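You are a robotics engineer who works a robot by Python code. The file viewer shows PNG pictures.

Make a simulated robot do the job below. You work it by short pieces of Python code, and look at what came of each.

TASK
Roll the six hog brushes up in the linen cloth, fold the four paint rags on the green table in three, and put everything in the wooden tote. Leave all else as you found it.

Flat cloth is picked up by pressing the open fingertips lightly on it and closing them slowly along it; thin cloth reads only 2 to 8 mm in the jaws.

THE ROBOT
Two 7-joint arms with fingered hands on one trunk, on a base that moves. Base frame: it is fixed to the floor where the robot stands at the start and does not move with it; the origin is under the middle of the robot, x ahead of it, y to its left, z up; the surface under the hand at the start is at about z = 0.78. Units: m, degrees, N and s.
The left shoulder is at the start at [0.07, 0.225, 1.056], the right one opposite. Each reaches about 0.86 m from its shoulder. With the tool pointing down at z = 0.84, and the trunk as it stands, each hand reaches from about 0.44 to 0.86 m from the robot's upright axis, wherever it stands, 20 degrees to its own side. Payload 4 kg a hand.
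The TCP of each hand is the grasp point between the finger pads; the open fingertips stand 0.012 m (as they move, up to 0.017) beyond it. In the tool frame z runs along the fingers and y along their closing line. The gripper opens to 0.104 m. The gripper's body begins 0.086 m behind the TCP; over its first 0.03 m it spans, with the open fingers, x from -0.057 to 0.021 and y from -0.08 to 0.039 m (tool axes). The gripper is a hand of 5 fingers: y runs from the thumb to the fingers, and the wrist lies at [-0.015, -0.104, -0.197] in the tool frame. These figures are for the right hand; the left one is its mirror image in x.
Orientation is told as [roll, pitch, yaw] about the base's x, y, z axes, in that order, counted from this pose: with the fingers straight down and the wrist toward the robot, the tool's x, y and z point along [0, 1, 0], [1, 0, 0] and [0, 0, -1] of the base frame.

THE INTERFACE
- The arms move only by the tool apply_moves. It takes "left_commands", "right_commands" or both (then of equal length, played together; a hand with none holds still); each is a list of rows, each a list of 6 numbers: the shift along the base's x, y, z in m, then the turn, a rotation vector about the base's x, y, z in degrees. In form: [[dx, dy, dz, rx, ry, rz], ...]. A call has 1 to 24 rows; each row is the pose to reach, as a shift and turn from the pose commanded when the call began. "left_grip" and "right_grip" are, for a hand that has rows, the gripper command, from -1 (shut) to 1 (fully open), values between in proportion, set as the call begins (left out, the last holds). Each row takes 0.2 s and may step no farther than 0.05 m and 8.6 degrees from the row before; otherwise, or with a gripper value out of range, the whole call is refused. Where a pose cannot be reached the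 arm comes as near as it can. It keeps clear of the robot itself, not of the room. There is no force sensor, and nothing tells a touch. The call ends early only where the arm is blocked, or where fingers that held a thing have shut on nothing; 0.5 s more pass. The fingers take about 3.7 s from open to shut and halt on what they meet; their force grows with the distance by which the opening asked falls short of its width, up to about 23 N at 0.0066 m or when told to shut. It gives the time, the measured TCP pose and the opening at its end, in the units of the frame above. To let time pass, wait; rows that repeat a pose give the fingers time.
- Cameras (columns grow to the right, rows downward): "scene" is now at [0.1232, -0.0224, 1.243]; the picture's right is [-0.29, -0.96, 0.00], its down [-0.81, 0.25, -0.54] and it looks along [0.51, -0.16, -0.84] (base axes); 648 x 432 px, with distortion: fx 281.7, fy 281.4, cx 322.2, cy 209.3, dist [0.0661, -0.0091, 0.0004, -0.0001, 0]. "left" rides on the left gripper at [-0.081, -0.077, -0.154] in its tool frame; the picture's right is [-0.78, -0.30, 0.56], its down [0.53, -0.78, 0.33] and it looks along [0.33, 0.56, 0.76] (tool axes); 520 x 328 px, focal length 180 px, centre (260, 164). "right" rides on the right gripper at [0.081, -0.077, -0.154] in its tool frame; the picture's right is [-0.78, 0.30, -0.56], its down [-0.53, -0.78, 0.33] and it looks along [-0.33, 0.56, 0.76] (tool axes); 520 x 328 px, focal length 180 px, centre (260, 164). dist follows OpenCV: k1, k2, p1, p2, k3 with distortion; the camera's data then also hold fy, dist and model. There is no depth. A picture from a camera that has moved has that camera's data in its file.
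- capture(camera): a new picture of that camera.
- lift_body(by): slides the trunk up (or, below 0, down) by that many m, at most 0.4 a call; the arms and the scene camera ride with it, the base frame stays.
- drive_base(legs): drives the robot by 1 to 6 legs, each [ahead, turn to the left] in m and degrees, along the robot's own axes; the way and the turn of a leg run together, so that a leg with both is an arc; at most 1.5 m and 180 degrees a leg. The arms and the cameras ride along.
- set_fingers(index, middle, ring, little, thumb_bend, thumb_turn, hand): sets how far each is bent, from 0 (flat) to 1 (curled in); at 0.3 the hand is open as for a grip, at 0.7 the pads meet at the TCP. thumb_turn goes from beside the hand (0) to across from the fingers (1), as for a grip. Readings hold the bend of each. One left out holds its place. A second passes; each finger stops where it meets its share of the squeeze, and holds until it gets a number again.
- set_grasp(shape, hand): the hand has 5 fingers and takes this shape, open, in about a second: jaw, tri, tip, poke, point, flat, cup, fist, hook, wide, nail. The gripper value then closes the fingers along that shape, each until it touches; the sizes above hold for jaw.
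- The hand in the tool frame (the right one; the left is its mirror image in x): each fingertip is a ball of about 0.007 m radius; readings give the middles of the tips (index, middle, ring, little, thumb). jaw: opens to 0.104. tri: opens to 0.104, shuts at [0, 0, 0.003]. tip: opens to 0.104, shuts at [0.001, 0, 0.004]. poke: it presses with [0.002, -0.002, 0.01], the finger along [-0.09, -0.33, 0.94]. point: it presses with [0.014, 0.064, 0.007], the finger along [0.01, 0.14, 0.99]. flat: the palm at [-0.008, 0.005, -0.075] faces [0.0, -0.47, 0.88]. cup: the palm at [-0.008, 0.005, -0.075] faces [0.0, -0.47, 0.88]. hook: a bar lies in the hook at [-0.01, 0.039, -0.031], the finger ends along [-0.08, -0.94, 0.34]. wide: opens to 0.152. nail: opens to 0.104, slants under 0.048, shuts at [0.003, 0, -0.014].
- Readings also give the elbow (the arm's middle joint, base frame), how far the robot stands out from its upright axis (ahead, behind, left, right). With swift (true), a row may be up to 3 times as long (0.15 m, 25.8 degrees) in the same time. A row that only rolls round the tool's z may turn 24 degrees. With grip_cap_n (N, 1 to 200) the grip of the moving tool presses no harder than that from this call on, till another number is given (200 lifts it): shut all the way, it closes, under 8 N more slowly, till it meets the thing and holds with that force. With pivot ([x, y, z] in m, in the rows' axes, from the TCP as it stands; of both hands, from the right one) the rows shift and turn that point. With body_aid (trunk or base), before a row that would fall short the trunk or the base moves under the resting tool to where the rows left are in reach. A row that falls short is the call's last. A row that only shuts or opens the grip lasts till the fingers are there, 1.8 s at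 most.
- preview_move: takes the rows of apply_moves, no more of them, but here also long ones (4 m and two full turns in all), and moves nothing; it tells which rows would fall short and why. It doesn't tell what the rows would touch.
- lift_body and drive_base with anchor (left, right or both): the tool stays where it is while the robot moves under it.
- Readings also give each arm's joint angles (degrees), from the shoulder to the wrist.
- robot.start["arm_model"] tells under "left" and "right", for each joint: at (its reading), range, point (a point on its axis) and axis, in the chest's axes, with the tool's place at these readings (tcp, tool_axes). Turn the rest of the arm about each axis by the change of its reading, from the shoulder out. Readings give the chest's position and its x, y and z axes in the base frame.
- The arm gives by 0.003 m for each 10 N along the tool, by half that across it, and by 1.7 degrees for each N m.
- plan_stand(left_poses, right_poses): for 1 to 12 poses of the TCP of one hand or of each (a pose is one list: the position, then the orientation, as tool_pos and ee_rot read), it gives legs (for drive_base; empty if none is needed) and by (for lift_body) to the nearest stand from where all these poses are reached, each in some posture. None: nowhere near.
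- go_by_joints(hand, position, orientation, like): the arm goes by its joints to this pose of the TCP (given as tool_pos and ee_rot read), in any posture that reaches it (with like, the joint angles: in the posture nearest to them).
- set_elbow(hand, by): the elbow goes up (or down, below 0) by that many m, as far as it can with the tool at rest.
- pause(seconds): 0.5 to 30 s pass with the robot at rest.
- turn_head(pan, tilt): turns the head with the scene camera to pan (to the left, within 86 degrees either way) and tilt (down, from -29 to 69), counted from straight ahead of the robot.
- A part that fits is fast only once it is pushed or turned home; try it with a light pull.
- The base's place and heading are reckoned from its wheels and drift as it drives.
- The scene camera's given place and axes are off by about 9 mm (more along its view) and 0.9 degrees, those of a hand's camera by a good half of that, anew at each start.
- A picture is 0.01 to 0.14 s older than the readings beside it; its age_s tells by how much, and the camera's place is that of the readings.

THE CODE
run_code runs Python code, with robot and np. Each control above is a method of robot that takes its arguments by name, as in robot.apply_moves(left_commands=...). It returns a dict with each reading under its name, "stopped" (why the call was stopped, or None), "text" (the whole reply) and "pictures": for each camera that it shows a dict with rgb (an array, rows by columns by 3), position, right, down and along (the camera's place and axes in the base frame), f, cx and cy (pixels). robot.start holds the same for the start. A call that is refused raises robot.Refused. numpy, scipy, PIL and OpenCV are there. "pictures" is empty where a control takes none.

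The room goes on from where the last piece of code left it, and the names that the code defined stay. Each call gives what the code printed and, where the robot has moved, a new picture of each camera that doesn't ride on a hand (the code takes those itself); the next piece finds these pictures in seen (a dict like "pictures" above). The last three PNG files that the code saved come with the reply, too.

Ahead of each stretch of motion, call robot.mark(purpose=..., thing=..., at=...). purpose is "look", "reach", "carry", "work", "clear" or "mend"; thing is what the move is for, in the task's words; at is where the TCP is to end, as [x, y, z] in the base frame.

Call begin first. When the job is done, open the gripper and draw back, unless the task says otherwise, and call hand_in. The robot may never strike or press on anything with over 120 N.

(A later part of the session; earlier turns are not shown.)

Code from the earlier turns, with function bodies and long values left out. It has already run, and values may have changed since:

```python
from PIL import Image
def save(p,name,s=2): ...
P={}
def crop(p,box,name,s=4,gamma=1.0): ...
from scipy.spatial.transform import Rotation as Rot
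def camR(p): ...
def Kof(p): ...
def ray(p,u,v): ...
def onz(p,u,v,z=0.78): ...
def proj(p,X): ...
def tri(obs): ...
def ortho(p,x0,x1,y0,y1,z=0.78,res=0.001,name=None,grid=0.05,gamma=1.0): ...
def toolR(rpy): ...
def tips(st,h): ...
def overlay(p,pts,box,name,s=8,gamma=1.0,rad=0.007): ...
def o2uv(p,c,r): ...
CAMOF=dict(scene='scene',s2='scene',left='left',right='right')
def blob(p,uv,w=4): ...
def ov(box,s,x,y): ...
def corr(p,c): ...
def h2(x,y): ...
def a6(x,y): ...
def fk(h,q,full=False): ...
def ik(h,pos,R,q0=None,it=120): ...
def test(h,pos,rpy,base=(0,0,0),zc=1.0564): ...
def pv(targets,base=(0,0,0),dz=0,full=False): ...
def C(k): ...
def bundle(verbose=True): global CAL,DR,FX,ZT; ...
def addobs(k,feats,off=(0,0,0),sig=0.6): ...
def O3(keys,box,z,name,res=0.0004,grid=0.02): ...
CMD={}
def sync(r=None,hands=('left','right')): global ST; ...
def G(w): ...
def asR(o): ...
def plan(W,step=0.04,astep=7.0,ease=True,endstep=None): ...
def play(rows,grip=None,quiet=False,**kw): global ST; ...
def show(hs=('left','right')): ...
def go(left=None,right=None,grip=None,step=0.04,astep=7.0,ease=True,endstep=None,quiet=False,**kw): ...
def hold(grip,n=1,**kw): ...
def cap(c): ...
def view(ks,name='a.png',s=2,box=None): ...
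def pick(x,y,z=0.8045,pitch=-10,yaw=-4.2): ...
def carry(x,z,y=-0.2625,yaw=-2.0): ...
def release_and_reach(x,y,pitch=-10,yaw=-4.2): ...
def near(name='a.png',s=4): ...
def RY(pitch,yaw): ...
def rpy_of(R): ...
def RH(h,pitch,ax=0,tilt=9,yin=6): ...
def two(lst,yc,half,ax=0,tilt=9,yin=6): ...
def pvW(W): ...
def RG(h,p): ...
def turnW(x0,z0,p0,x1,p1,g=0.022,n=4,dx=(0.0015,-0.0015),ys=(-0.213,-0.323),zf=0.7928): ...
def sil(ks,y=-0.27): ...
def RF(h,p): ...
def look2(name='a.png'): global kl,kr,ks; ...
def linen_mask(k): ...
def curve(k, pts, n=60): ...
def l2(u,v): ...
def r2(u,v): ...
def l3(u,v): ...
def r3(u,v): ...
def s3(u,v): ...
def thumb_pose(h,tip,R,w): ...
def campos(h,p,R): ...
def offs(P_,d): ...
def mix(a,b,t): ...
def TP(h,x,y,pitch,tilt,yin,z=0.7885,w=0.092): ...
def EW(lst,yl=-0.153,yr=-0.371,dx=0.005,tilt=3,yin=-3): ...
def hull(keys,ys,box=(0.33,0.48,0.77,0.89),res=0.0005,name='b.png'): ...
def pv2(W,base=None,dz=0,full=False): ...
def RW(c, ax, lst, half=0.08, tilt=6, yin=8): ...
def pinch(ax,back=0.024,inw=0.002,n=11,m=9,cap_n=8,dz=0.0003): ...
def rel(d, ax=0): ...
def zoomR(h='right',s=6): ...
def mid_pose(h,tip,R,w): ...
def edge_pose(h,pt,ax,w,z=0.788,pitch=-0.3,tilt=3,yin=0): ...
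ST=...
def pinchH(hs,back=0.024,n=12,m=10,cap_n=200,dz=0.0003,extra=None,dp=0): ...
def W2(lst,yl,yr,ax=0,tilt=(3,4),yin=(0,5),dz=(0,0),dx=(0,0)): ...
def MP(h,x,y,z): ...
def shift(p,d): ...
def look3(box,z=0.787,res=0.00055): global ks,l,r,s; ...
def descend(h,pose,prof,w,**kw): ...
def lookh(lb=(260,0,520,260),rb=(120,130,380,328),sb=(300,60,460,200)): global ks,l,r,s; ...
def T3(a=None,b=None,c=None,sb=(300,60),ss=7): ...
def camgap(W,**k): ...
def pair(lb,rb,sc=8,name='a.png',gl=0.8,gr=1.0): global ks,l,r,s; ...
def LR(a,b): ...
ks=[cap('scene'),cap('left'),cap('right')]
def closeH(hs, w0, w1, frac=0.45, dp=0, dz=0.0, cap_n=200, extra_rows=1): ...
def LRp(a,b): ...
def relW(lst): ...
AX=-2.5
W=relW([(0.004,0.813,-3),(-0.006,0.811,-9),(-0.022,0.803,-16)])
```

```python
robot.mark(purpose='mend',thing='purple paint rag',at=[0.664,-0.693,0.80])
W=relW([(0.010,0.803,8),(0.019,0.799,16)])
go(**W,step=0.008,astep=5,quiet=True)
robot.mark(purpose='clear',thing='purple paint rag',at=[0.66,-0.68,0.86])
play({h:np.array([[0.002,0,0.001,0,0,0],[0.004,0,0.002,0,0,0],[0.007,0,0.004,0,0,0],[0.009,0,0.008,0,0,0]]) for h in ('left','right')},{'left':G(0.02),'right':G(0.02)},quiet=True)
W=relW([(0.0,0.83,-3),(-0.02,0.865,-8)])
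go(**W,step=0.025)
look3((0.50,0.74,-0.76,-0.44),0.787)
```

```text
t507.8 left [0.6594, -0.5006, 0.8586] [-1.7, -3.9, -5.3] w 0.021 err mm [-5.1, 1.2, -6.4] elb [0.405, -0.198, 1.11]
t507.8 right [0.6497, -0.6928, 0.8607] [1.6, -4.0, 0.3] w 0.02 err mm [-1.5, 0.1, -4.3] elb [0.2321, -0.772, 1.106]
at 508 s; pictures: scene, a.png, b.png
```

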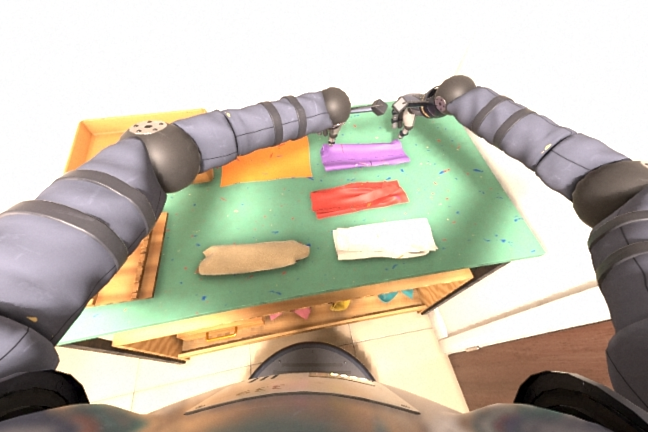

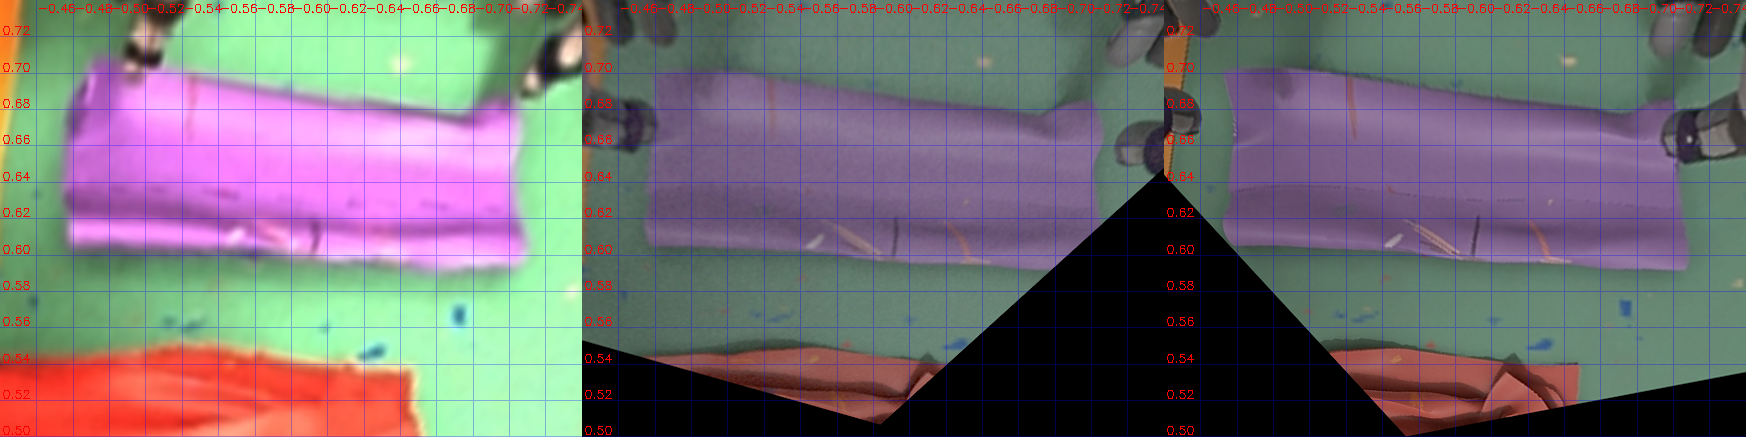

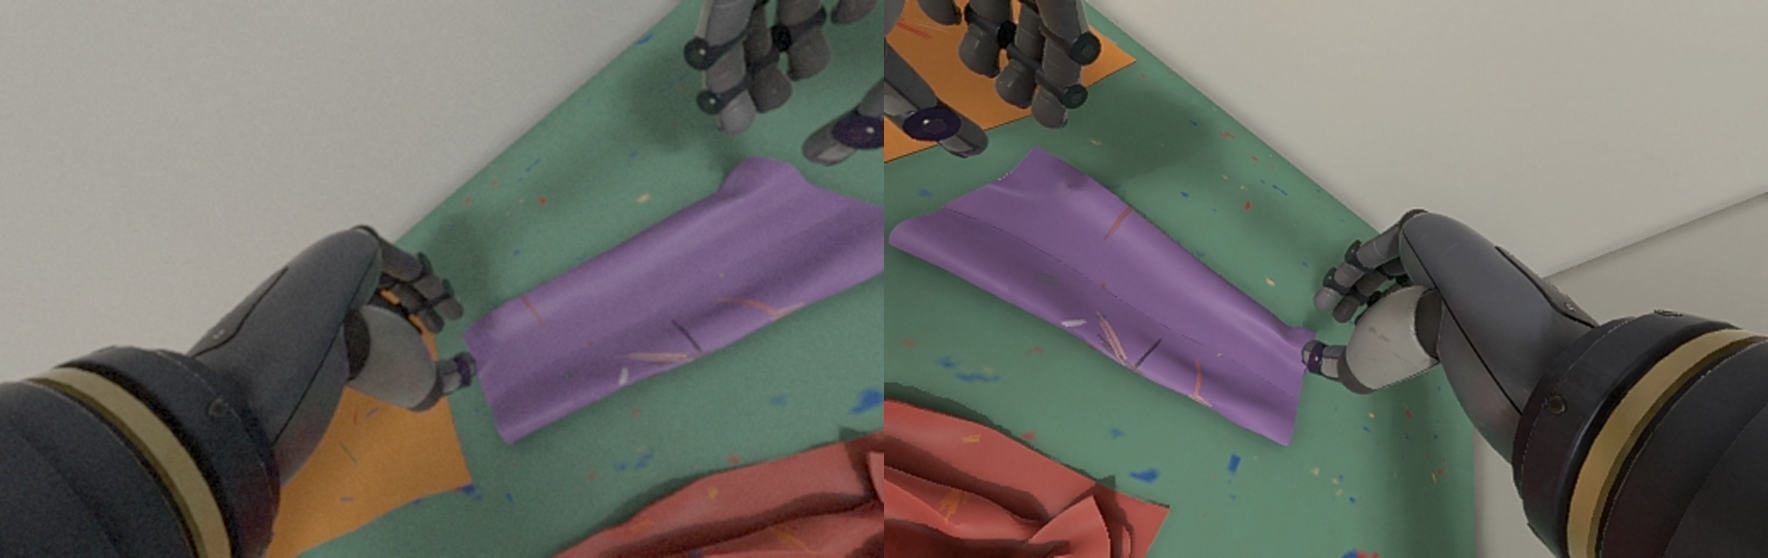

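```python
print(ST['text'])
old=[k for k in P if CAMOF.get(k)=='scene'][-1]
O3([ks[0],'scene285' if False else ks[2]],(0.56,0.88,-0.48,-0.16),0.7825,'a.png',res=0.0004)
c=[k for k in P if CAMOF.get(k)=='scene'][-14:]; print(c)
O3([c[2],c[3]],(0.56,0.88,-0.48,-0.16),0.7825,'b.png',res=0.0004)
```

```text
time: 507.8
left_tool_pos: [0.6594, -0.5006, 0.8586]
left_ee_rot: [-1.7, -3.9, -5.3]
left_grip_width: 0.021
left_shape: jaw
left_bend: [0.62, 0.62, 0.62, 0.62, 0.62, 1.0]
left_fingertips: [[-0.0073, 0.0168, 0.0039], [0.0108, 0.0166, 0.0037], [0.0278, 0.017, 0.0005], [0.0421, 0.0201, -0.0121], [0.0002, -0.0178, 0.0039]]
left_joint angles: [71.7, -0.2, -89.6, 52.9, 35.3, -61.9, 75.4]
left_elbow: [0.405, -0.198, 1.11]
right_tool_pos: [0.6497, -0.6928, 0.8607]
right_ee_rot: [1.6, -4.0, 0.3]
right_grip_width: 0.02
right_shape: jaw
right_bend: [0.62, 0.62, 0.62, 0.62, 0.63, 1.0]
right_fingertips: [[0.0065, 0.0168, 0.004], [-0.0109, 0.0163, 0.0038], [-0.0272, 0.018, -0.0001], [-0.0428, 0.0202, -0.0124], [0.0001, -0.0175, 0.0029]]
right_joint angles: [66.8, 34.0, -76.9, 61.4, 61.1, -40.9, 21.1]
right_elbow: [0.2321, -0.772, 1.106]
left joints allow a turn about the tool's z of: [80.0, -30.0]
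right joints allow a turn about the tool's z of: [90.0, -50.0]
trunk travel left (down, up): [-0.708, 0.232]
robot x, y, heading: [-0.0079, -0.3201, -12.0]
stands out: [0.78, 0.27, 0.31, 0.46]
chest position: [-0.0122, -0.3181, 1.2138]
chest axes: [[0.9781, -0.208, -0.0002], [0.208, 0.9781, 0.0001], [0.0002, -0.0002, 1.0]]
head pan, tilt: [0.1, 58.1]
['scene355', 'scene358', 'scene361', 'scene364', 'scene367', 'scene370', 'scene373', 'scene376', 'scene379', 'scene384', 'scene387', 'scene390', 'scene393', 'scene396']
at 508 s; pictures: a.png, b.png
```

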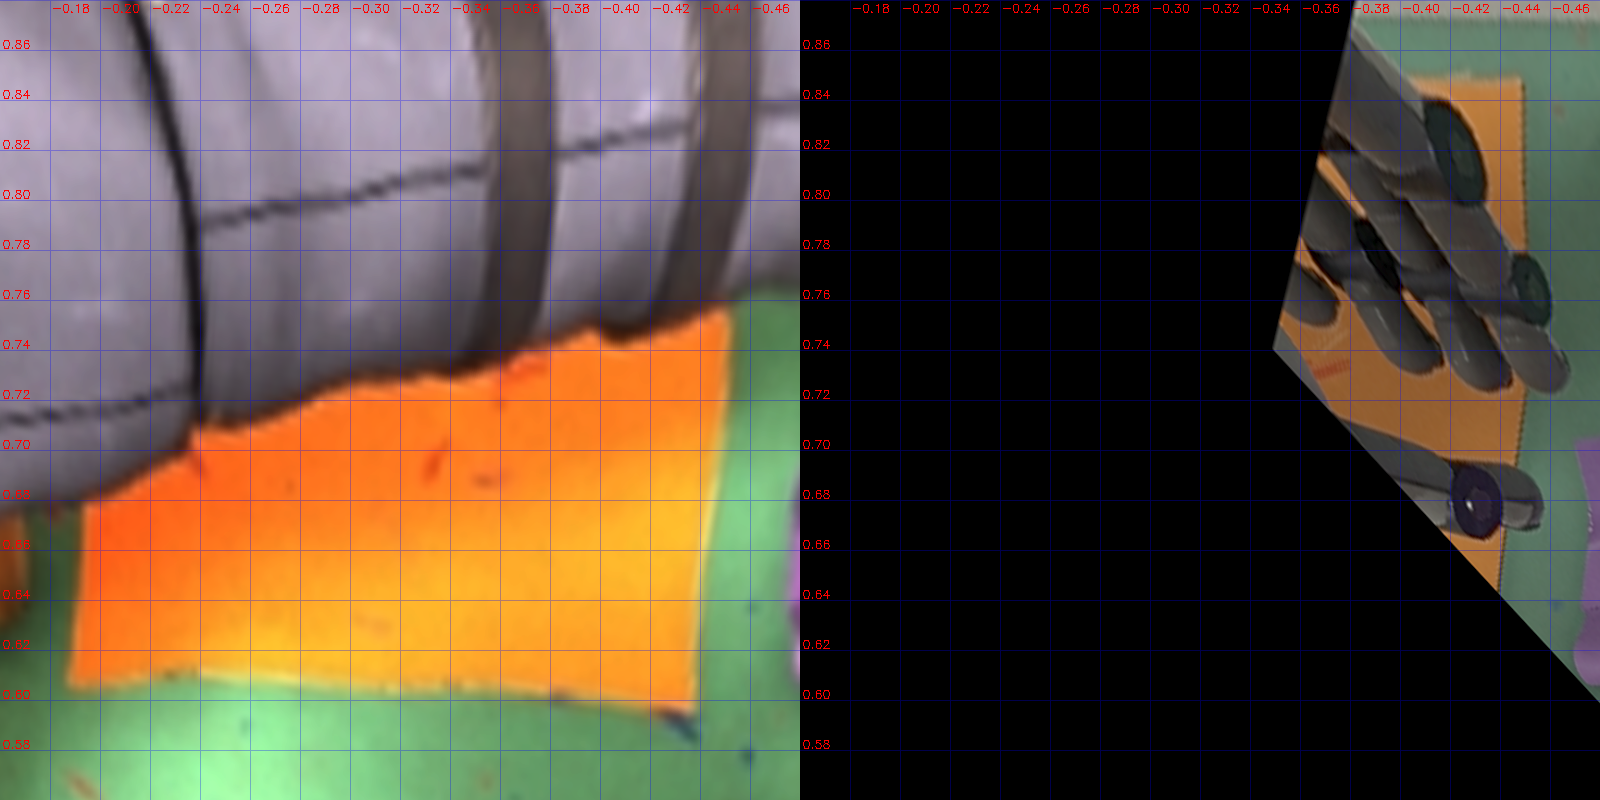

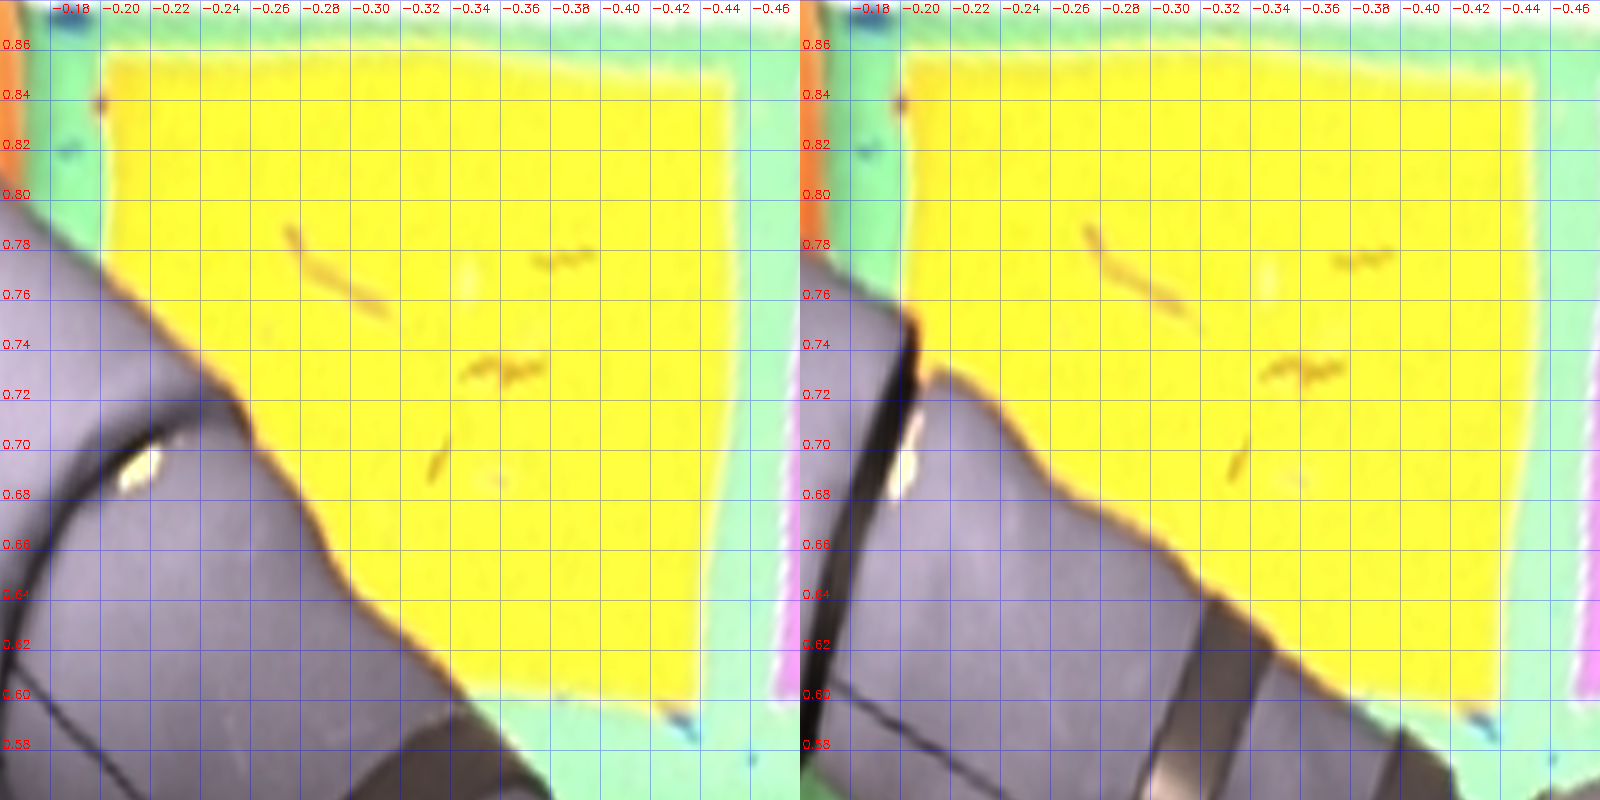

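```python
cO=(0.603,-0.3245); axO=-2.7; w=0.057; AX=-2.7
W=RW(cO,axO,[(0.092,0.85,-3),(0.099,0.81,-1.0),(0.10,0.791,-1.0)],half=0.086,tilt=2,yin=8)
W['left'][0]=offs(W['left'][0],[0,-0.012,0]); W['right'][0]=offs(W['right'][0],[0,-0.02,0])
print(camgap(W)); print(pv2(W))
robot.mark(purpose='reach',thing='orange paint rag',at=list(W['right'][-1][0]))
go(**W,grip={'left':G(w),'right':G(w)},step=0.035,endstep=0.004)
print(tips(ST,'left').round(4)); print(tips(ST,'right').round(4))
look3((0.56,0.88,-0.48,-0.16),0.7825)
```

```text
[[0.051 0.055 0.058 0.061 0.062 0.061 0.055 0.046 0.044 0.044]
 [0.193 0.194 0.195 0.195 0.194 0.191 0.183 0.174 0.172 0.172]]
every row is in reach
t510.6 left [0.7015, -0.2426, 0.7927] [-1.6, -1.3, -10.5] w 0.0558 err mm [-5.4, 0.7, 1.7] elb [0.394, -0.002, 1.102]
t510.6 right [0.6971, -0.4144, 0.7928] [1.8, -1.1, 5.4] w 0.0563 err mm [-1.7, 0.7, 1.8] elb [0.313, -0.536, 1.083]
[[ 0.7355 -0.2549  0.7904]
 [ 0.7394 -0.2388  0.7885]
 [ 0.7415 -0.223   0.7925]
 [ 0.7462 -0.2074  0.8048]
 [ 0.666  -0.2346  0.789 ]]
[[ 0.7322 -0.4052  0.7908]
 [ 0.7329 -0.4224  0.7887]
 [ 0.735  -0.4385  0.7926]
 [ 0.739  -0.4526  0.8037]
 [ 0.6614 -0.418   0.7889]]
at 511 s; pictures: scene, a.png, b.png
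```

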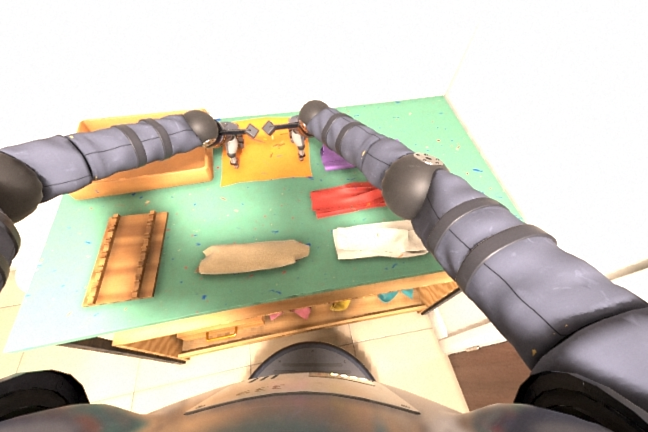

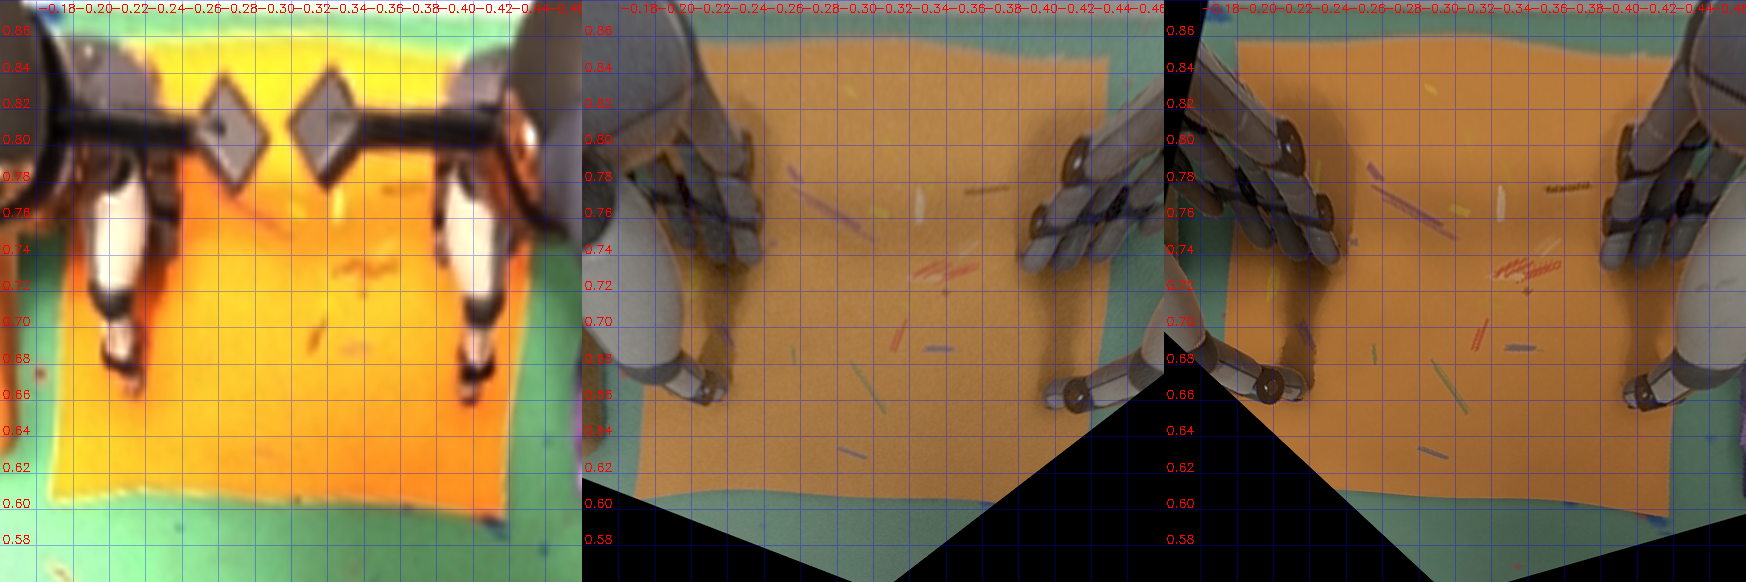

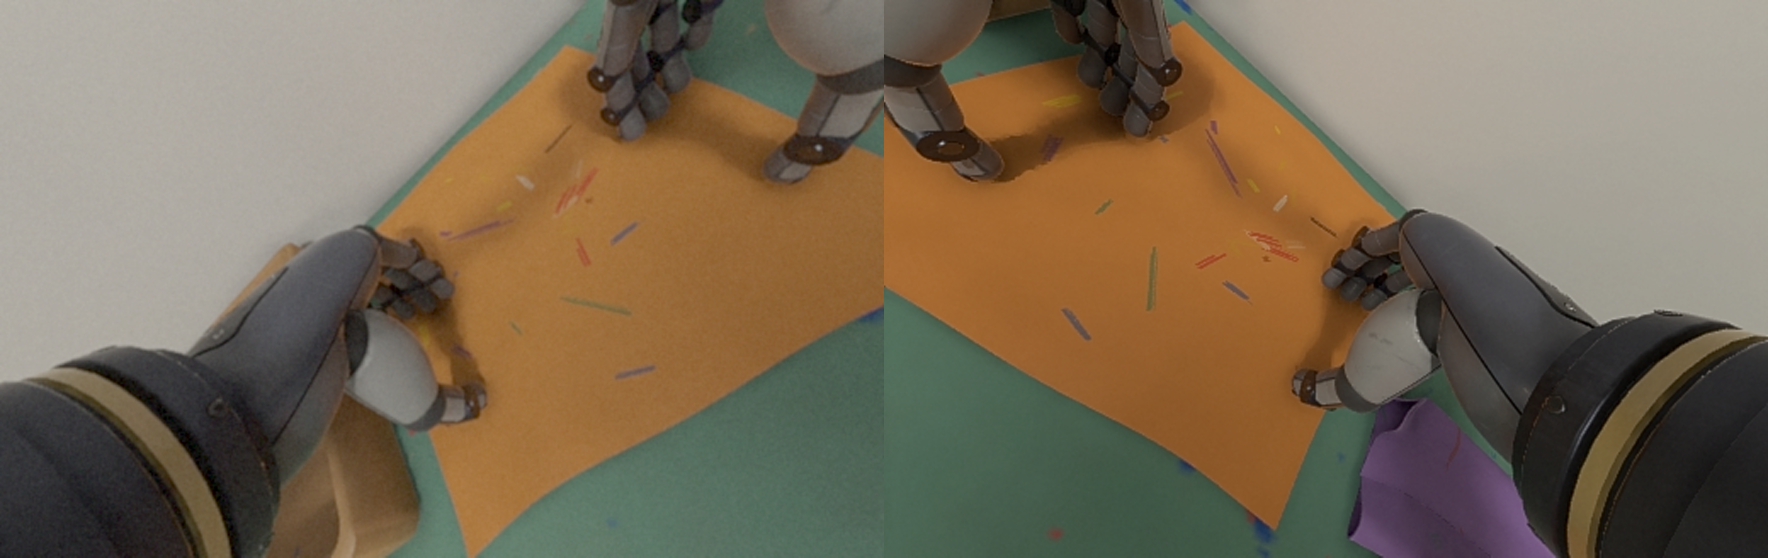

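```python
o=robot.preview_move(left_commands=[[0,0,0,0,0,0]],right_commands=[[0,0,0,0,0,0]]); print(o['text'])
for h in ('left','right'): print(h,(CMD[h][0]+np.array(ST[h+'_fingertips'])@CMD[h][1].T).round(4))
print(ST['chest position'],ST['left_bend'],ST['right_bend'])
```

```text
every row is in reach
left fingertips at the last pose, as now bent (base frame): [[0.736, -0.255, 0.782], [0.739, -0.238, 0.781], [0.742, -0.222, 0.785], [0.746, -0.207, 0.797], [0.665, -0.234, 0.781]]
right fingertips at the last pose, as now bent (base frame): [[0.733, -0.406, 0.783], [0.734, -0.423, 0.783], [0.736, -0.44, 0.786], [0.739, -0.454, 0.798], [0.662, -0.418, 0.783]]
left [[ 0.7409 -0.2557  0.7887]
 [ 0.7449 -0.2396  0.7868]
 [ 0.747  -0.2238  0.7906]
 [ 0.7518 -0.2082  0.8029]
 [ 0.6715 -0.2352  0.7873]]
right [[ 0.734  -0.4059  0.7891]
 [ 0.7346 -0.4232  0.787 ]
 [ 0.7367 -0.4393  0.7909]
 [ 0.7406 -0.4534  0.802 ]
 [ 0.6632 -0.4186  0.787 ]]
[-0.0152, -0.3177, 1.2131] [0.48, 0.48, 0.48, 0.48, 0.5, 1.0] [0.48, 0.48, 0.48, 0.48, 0.48, 1.0]
at 511 s; pictures: scene
```

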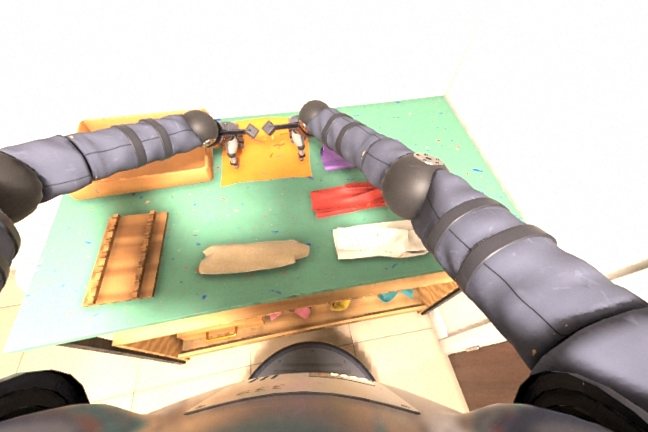

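```python
import re
def resync():
    o=robot.preview_move(left_commands=[[0]*6],right_commands=[[0]*6])['text']
    for h in ('left','right'):
        m=re.search(h+r' fingertips at the last pose.*?: (\[\[.*?\]\])',o); T=np.array(eval(m.group(1)))
        d=(T-(CMD[h][0]+np.array(ST[h+'_fingertips'])@CMD[h][1].T)).mean(0)
        if np.abs(d).max()>0.0009: print('resync',h,(d*1000).round(1)); CMD[h]=(CMD[h][0]+d,CMD[h][1])
resync()
def play(rows,grip=None,quiet=False,**kw):
    global ST
    hs=list(rows); N=len(rows[hs[0]]); base={h:CMD[h] for h in hs}
    ab={h:[(base[h][0]+x[:3],Rot.from_rotvec(x[3:],degrees=True).as_matrix()@base[h][1]) for x in np.array(rows[h])] for h in hs}
    nch=int(np.ceil(N/24)); cut=np.linspace(0,N,nch+1).round().astype(int)
    for a,b in zip(cut[:-1],cut[1:]):
        k=dict(kw)
        for h in hs:
            p0,Rc=CMD[h]
            k[h+'_commands']=[[float(v) for v in np.r_[p-p0,Rot.from_matrix(R@Rc.T).as_rotvec(degrees=True)]] for p,R in ab[h][a:b]]
            if grip and h in grip and a==0: k[h+'_grip']=grip[h]
        r=robot.apply_moves(**k); ST=r
        for h in hs: CMD[h]=ab[h][b-1]
        if r['stopped']:
            print('STOPPED',r['stopped']); sync(r,hs); break
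        ex=[x for x in r['text'].split('\n') if not re.match(r'(time|left|right|trunk travel|robot x|stands out|chest|head pan)',x) or 'short' in x]
        if ex:
            print('NOTE',ex); sync(r,hs); resync(); break
    if not quiet: show(hs)
    return r
up={h:0.7912-CMD[h][0][2] for h in ('left','right')}; print(up)
play({h:np.array([[0,0,up[h],0,0,0]]) for h in up})
print(tips(ST,'left').round(4)); print(tips(ST,'right').round(4))
```

```text
resync left [-5.6  1.3 -6.1]
resync right [-1.  -0.1 -4.6]
{'left': np.float64(0.006258217556964651), 'right': np.float64(0.004797091336436243)}
t511.2 left [0.7015, -0.2422, 0.7932] [-1.6, -1.0, -10.5] w 0.0574 err mm [0.2, -0.2, 2.0] elb [0.394, -0.0, 1.102]
t511.2 right [0.6976, -0.4144, 0.7929] [1.8, -0.9, 5.3] w 0.0566 err mm [-0.2, 0.8, 1.7] elb [0.313, -0.54, 1.082]
[[ 0.7355 -0.2545  0.7907]
 [ 0.7394 -0.2384  0.7888]
 [ 0.7415 -0.2226  0.7928]
 [ 0.7463 -0.207   0.8051]
 [ 0.6648 -0.236   0.7899]]
[[ 0.7327 -0.4052  0.7907]
 [ 0.7334 -0.4225  0.7887]
 [ 0.7355 -0.4386  0.7926]
 [ 0.7394 -0.4526  0.8037]
 [ 0.6606 -0.4175  0.7895]]
at 511 s; pictures: scene
```

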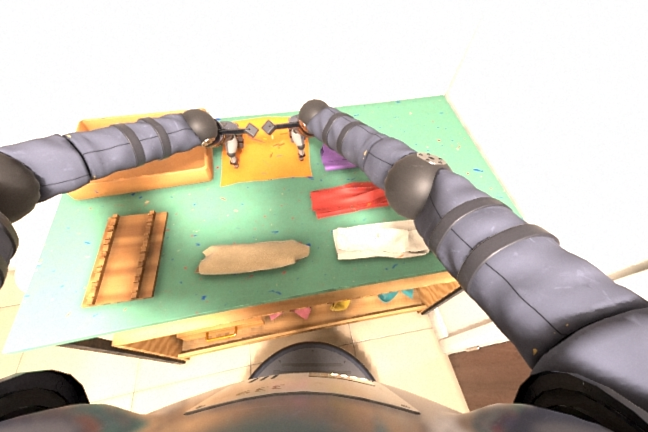

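```python
closeH(['left','right'],0.056,0.028,dp={'left':-0.4,'right':-0.3},extra_rows=0)
print(tips(ST,'left').round(4)); print(tips(ST,'right').round(4))
look3((0.56,0.88,-0.48,-0.16),0.7825)
```

```text
t512.7 left [0.6899, -0.24, 0.7925] [-1.7, -1.7, -10.5] w 0.0254 err mm [0.9, -0.4, 1.3] elb [0.388, 0.011, 1.101]
t512.7 right [0.6854, -0.4154, 0.7934] [1.7, -1.5, 5.3] w 0.0283 err mm [0.1, 1.0, 2.2] elb [0.308, -0.573, 1.073]
[[ 0.7086 -0.2495  0.7894]
 [ 0.7118 -0.2334  0.7887]
 [ 0.7151 -0.2171  0.7925]
 [ 0.72   -0.2016  0.8038]
 [ 0.6725 -0.2381  0.7898]]
[[ 0.7057 -0.4071  0.7906]
 [ 0.7071 -0.4244  0.7895]
 [ 0.7087 -0.4408  0.7922]
 [ 0.7126 -0.4558  0.8045]
 [ 0.6652 -0.4173  0.7903]]
at 513 s; pictures: scene, a.png, b.png
```

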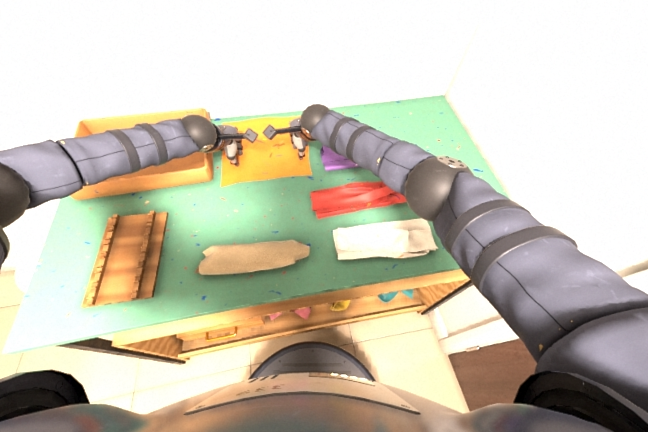

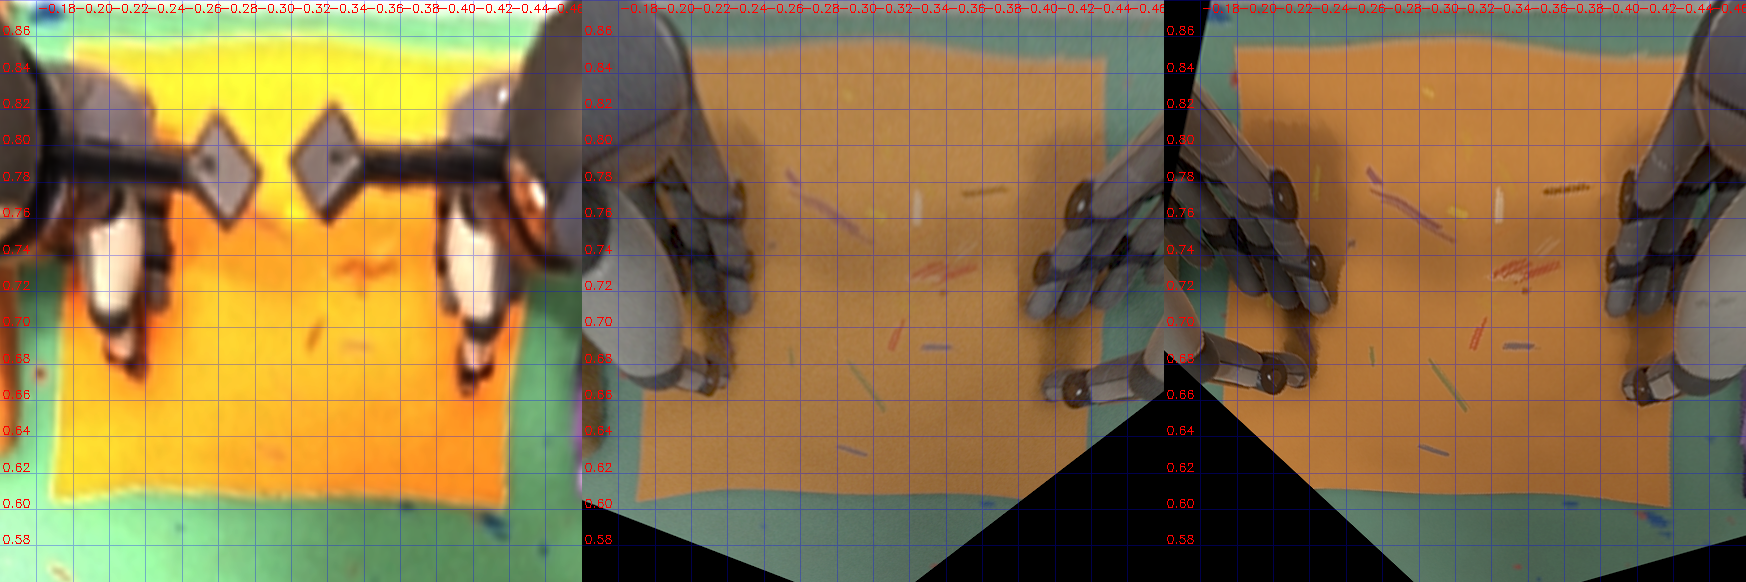

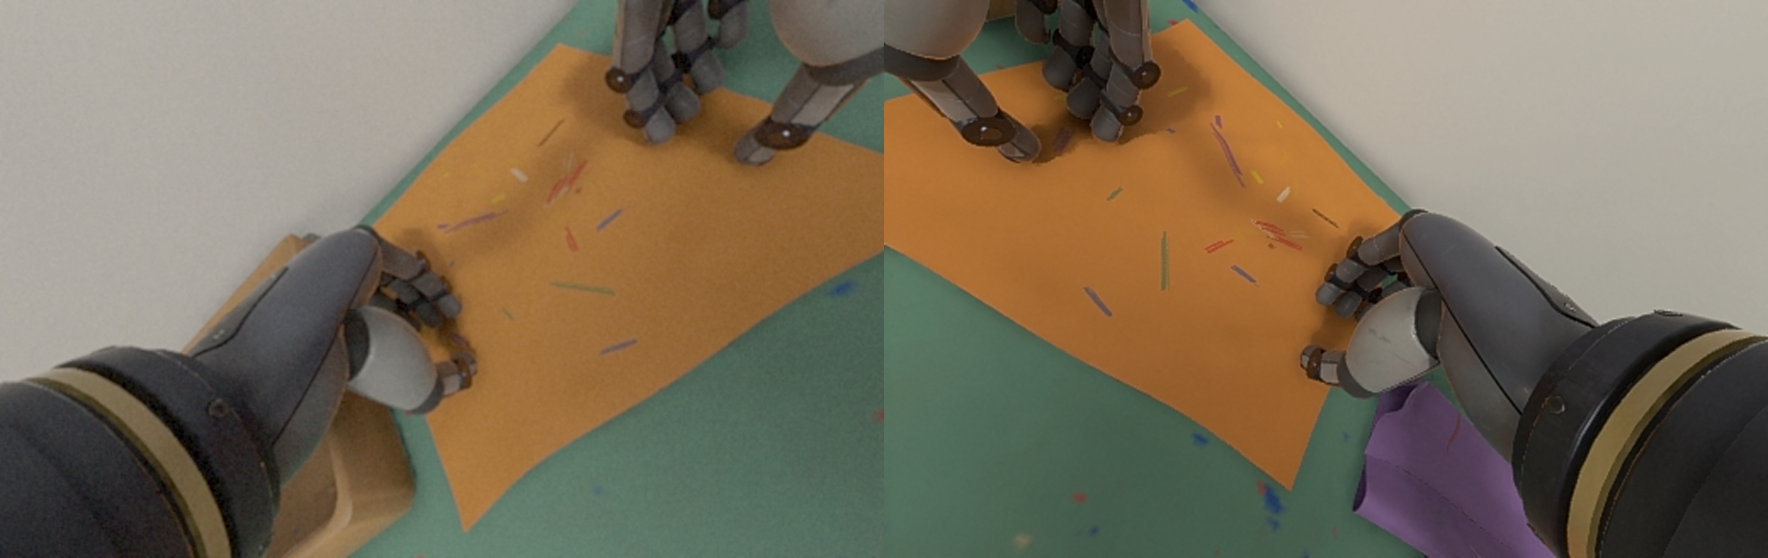

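```python
robot.mark(purpose='mend',thing='orange paint rag',at=[0.69,-0.415,0.792])
rows={}
for h,d in (('left',0.0255),('right',0.0225)):
    u=CMD[h][1][:,1].copy(); u[2]=0; u/=np.linalg.norm(u); t=np.array([0.2,0.45,0.7,0.9,1,1])[:,None]
    rows[h]=np.c_[t*0.5*d*u+np.array([[0,0,z] for z in (0.002,0.003,0.003,0.003,0.002,0)]),np.array([0,0,0,0.5,1,1])[:,None]*np.array([-u[1],u[0],0])*1.4]
play(rows,{'left':G(0.052),'right':G(0.052)})
print(tips(ST,'left').round(4)); print(tips(ST,'right').round(4))
closeH(['left','right'],0.052,0.026,extra_rows=0)
print(tips(ST,'left').round(4)); print(tips(ST,'right').round(4))
look3((0.56,0.88,-0.48,-0.16),0.7825)
```

```text
t514.3 left [0.7017, -0.2416, 0.7929] [-1.7, -0.3, -10.5] w 0.0525 err mm [0.2, 0.4, 1.7] elb [0.394, -0.002, 1.102]
t514.3 right [0.6966, -0.4147, 0.7927] [1.7, -0.2, 5.3] w 0.0525 err mm [0.1, 0.7, 1.5] elb [0.313, -0.537, 1.083]
[[ 0.7332 -0.2541  0.7891]
 [ 0.7355 -0.2369  0.7888]
 [ 0.74   -0.2215  0.7929]
 [ 0.745  -0.2046  0.804 ]
 [ 0.6681 -0.2348  0.7898]]
[[ 0.7289 -0.4061  0.7894]
 [ 0.7306 -0.423   0.7891]
 [ 0.7317 -0.4398  0.7904]
 [ 0.7365 -0.4547  0.8027]
 [ 0.6615 -0.4178  0.7897]]
t515.8 left [0.6906, -0.2396, 0.7917] [-1.6, -0.2, -10.5] w 0.0189 err mm [0.6, 0.2, 0.5] elb [0.39, 0.008, 1.101]
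t515.8 right [0.6852, -0.4161, 0.7915] [1.8, -0.2, 5.3] w 0.0182 err mm [0.4, 0.3, 0.3] elb [0.309, -0.566, 1.075]
[[ 0.6995 -0.2474  0.7888]
 [ 0.7093 -0.2316  0.7888]
 [ 0.7062 -0.2151  0.7901]
 [ 0.7106 -0.1995  0.8031]
 [ 0.6802 -0.2387  0.7924]]
[[ 0.6949 -0.4091  0.7901]
 [ 0.7025 -0.4261  0.7891]
 [ 0.7007 -0.4426  0.7896]
 [ 0.7047 -0.4584  0.8021]
 [ 0.68   -0.416   0.7913]]
at 516 s; pictures: scene, a.png, b.png
```

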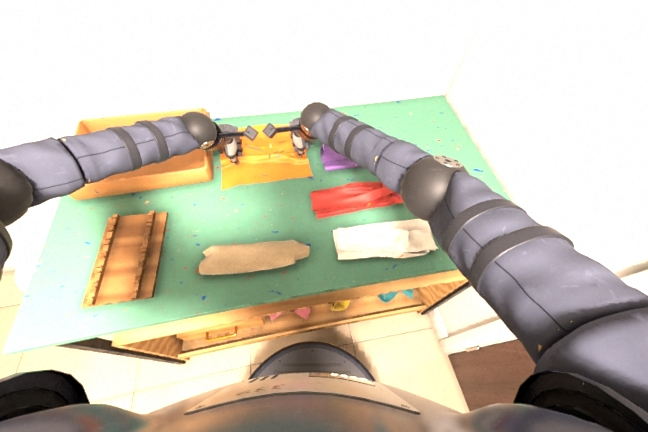

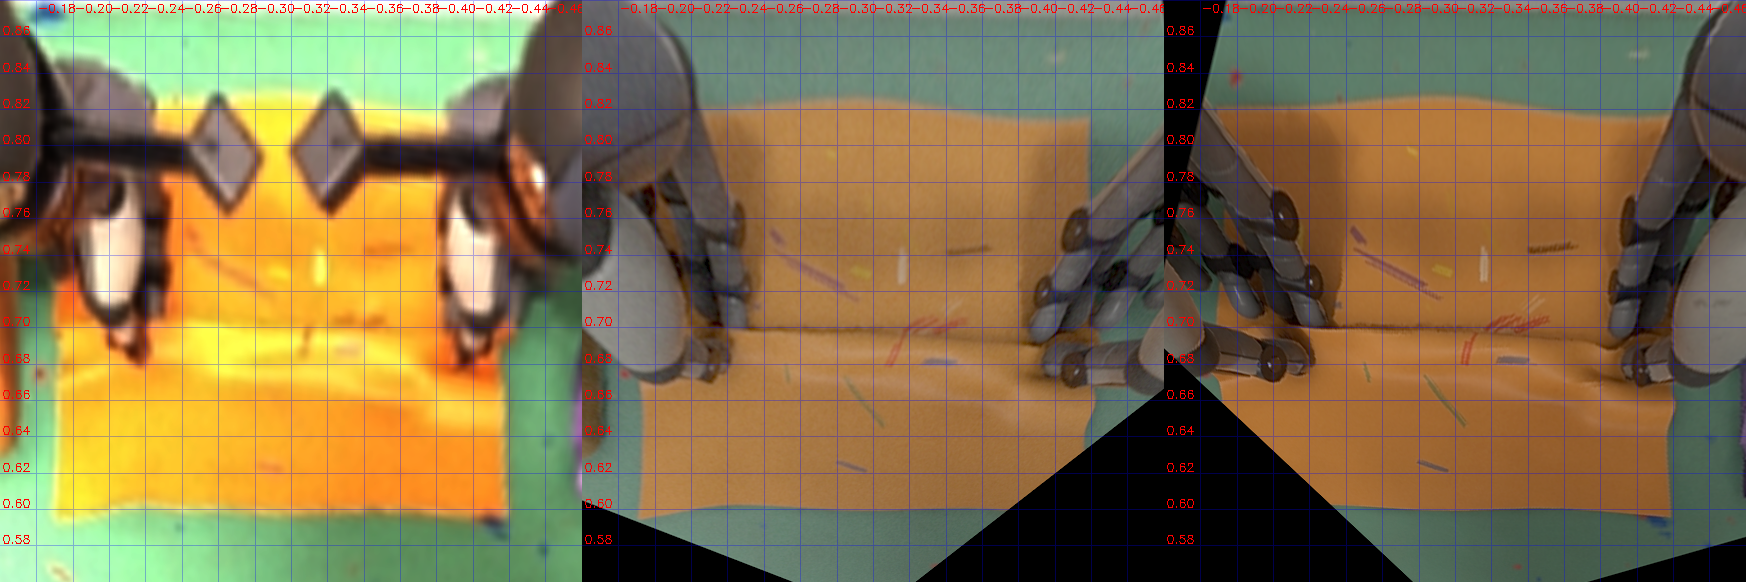

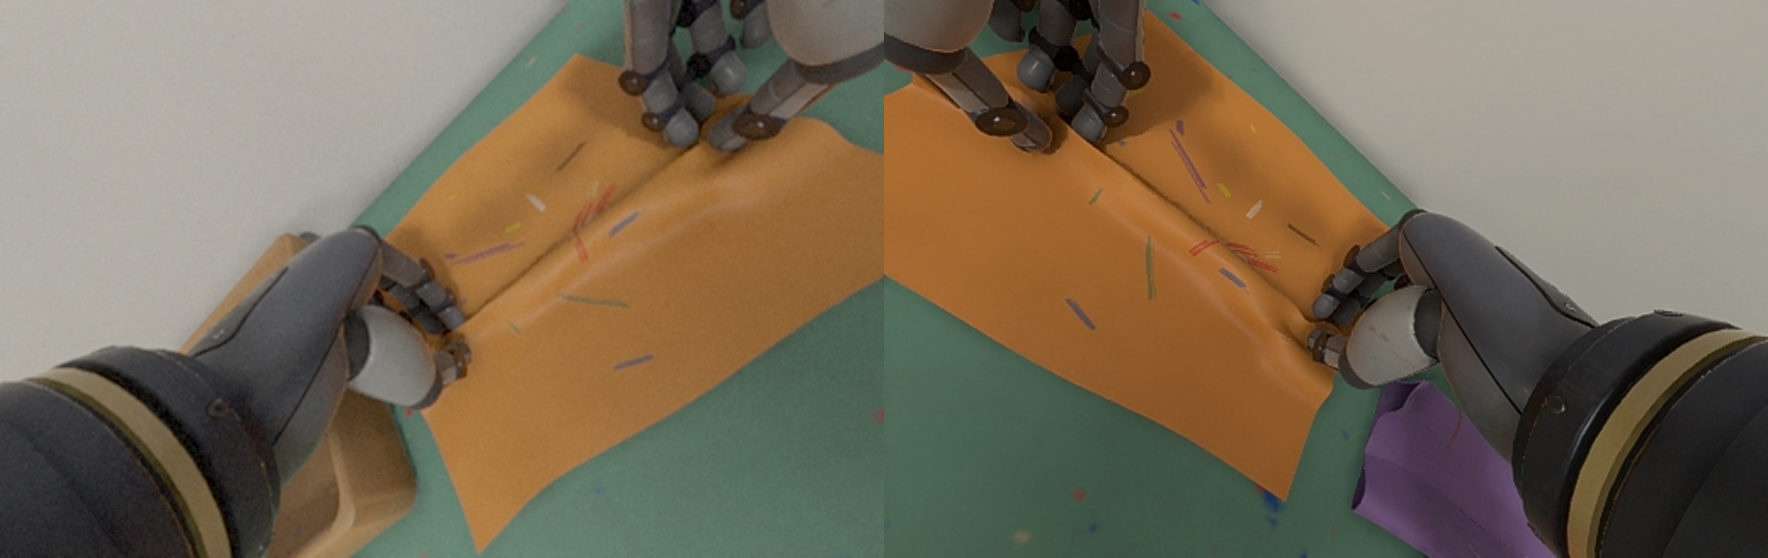

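```python
k00=ks[1:]
play({h:np.array([[0,0,0.0,0,-0.6,0]]*4) for h in ('left','right')},{'left':-1,'right':-1},grip_cap_n=200)
print(ST['left_bend'],ST['right_bend'])
k0=(cap('left'),cap('right'))
robot.mark(purpose='work',thing='orange paint rag',at=[0.678,-0.416,0.822])
play({h:np.array([[x,0,z,0,0,0] for x,z in [(0,0.003),(0,0.007),(-0.001,0.013),(-0.003,0.021),(-0.007,0.031)]]) for h in ('left','right')})
print(ST['left_bend'],ST['right_bend'])
look3((0.56,0.88,-0.48,-0.16),0.7825)
ims=[]
for kk in (k00,k0):
    a=overlay(P[kk[0]],[],(350,30,500,120),None,6,0.6); b=overlay(P[kk[1]],[],(20,30,170,120),None,6,0.7); ims.append(np.hstack([a,b]))
Image.fromarray(np.vstack(ims)).save('a.png')
```

```text
t517.4 left [0.6896, -0.2406, 0.7924] [-1.7, -0.8, -10.6] w 0.0037 err mm [-0.4, -0.8, 1.2] elb [0.389, 0.009, 1.101]
t517.4 right [0.6843, -0.4159, 0.7923] [1.6, -0.8, 5.4] w 0.0054 err mm [-0.5, 0.5, 1.1] elb [0.308, -0.571, 1.073]
[0.7, 0.71, 0.71, 0.71, 0.68, 1.0] [0.68, 0.7, 0.7, 0.7, 0.69, 1.0]
t519.1 left [0.6829, -0.2413, 0.8225] [-1.7, -0.8, -10.5] w 0.0 err mm [-0.1, -1.5, 0.3] elb [0.388, 0.022, 1.113]
t519.1 right [0.6777, -0.4151, 0.8229] [1.7, -0.9, 5.4] w 0.003 err mm [-0.1, 1.3, 0.7] elb [0.311, -0.599, 1.085]
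[0.69, 0.71, 0.72, 0.72, 0.72, 1.0] [0.67, 0.7, 0.71, 0.71, 0.7, 1.0]
at 519 s; pictures: scene, b.png, a.png
```

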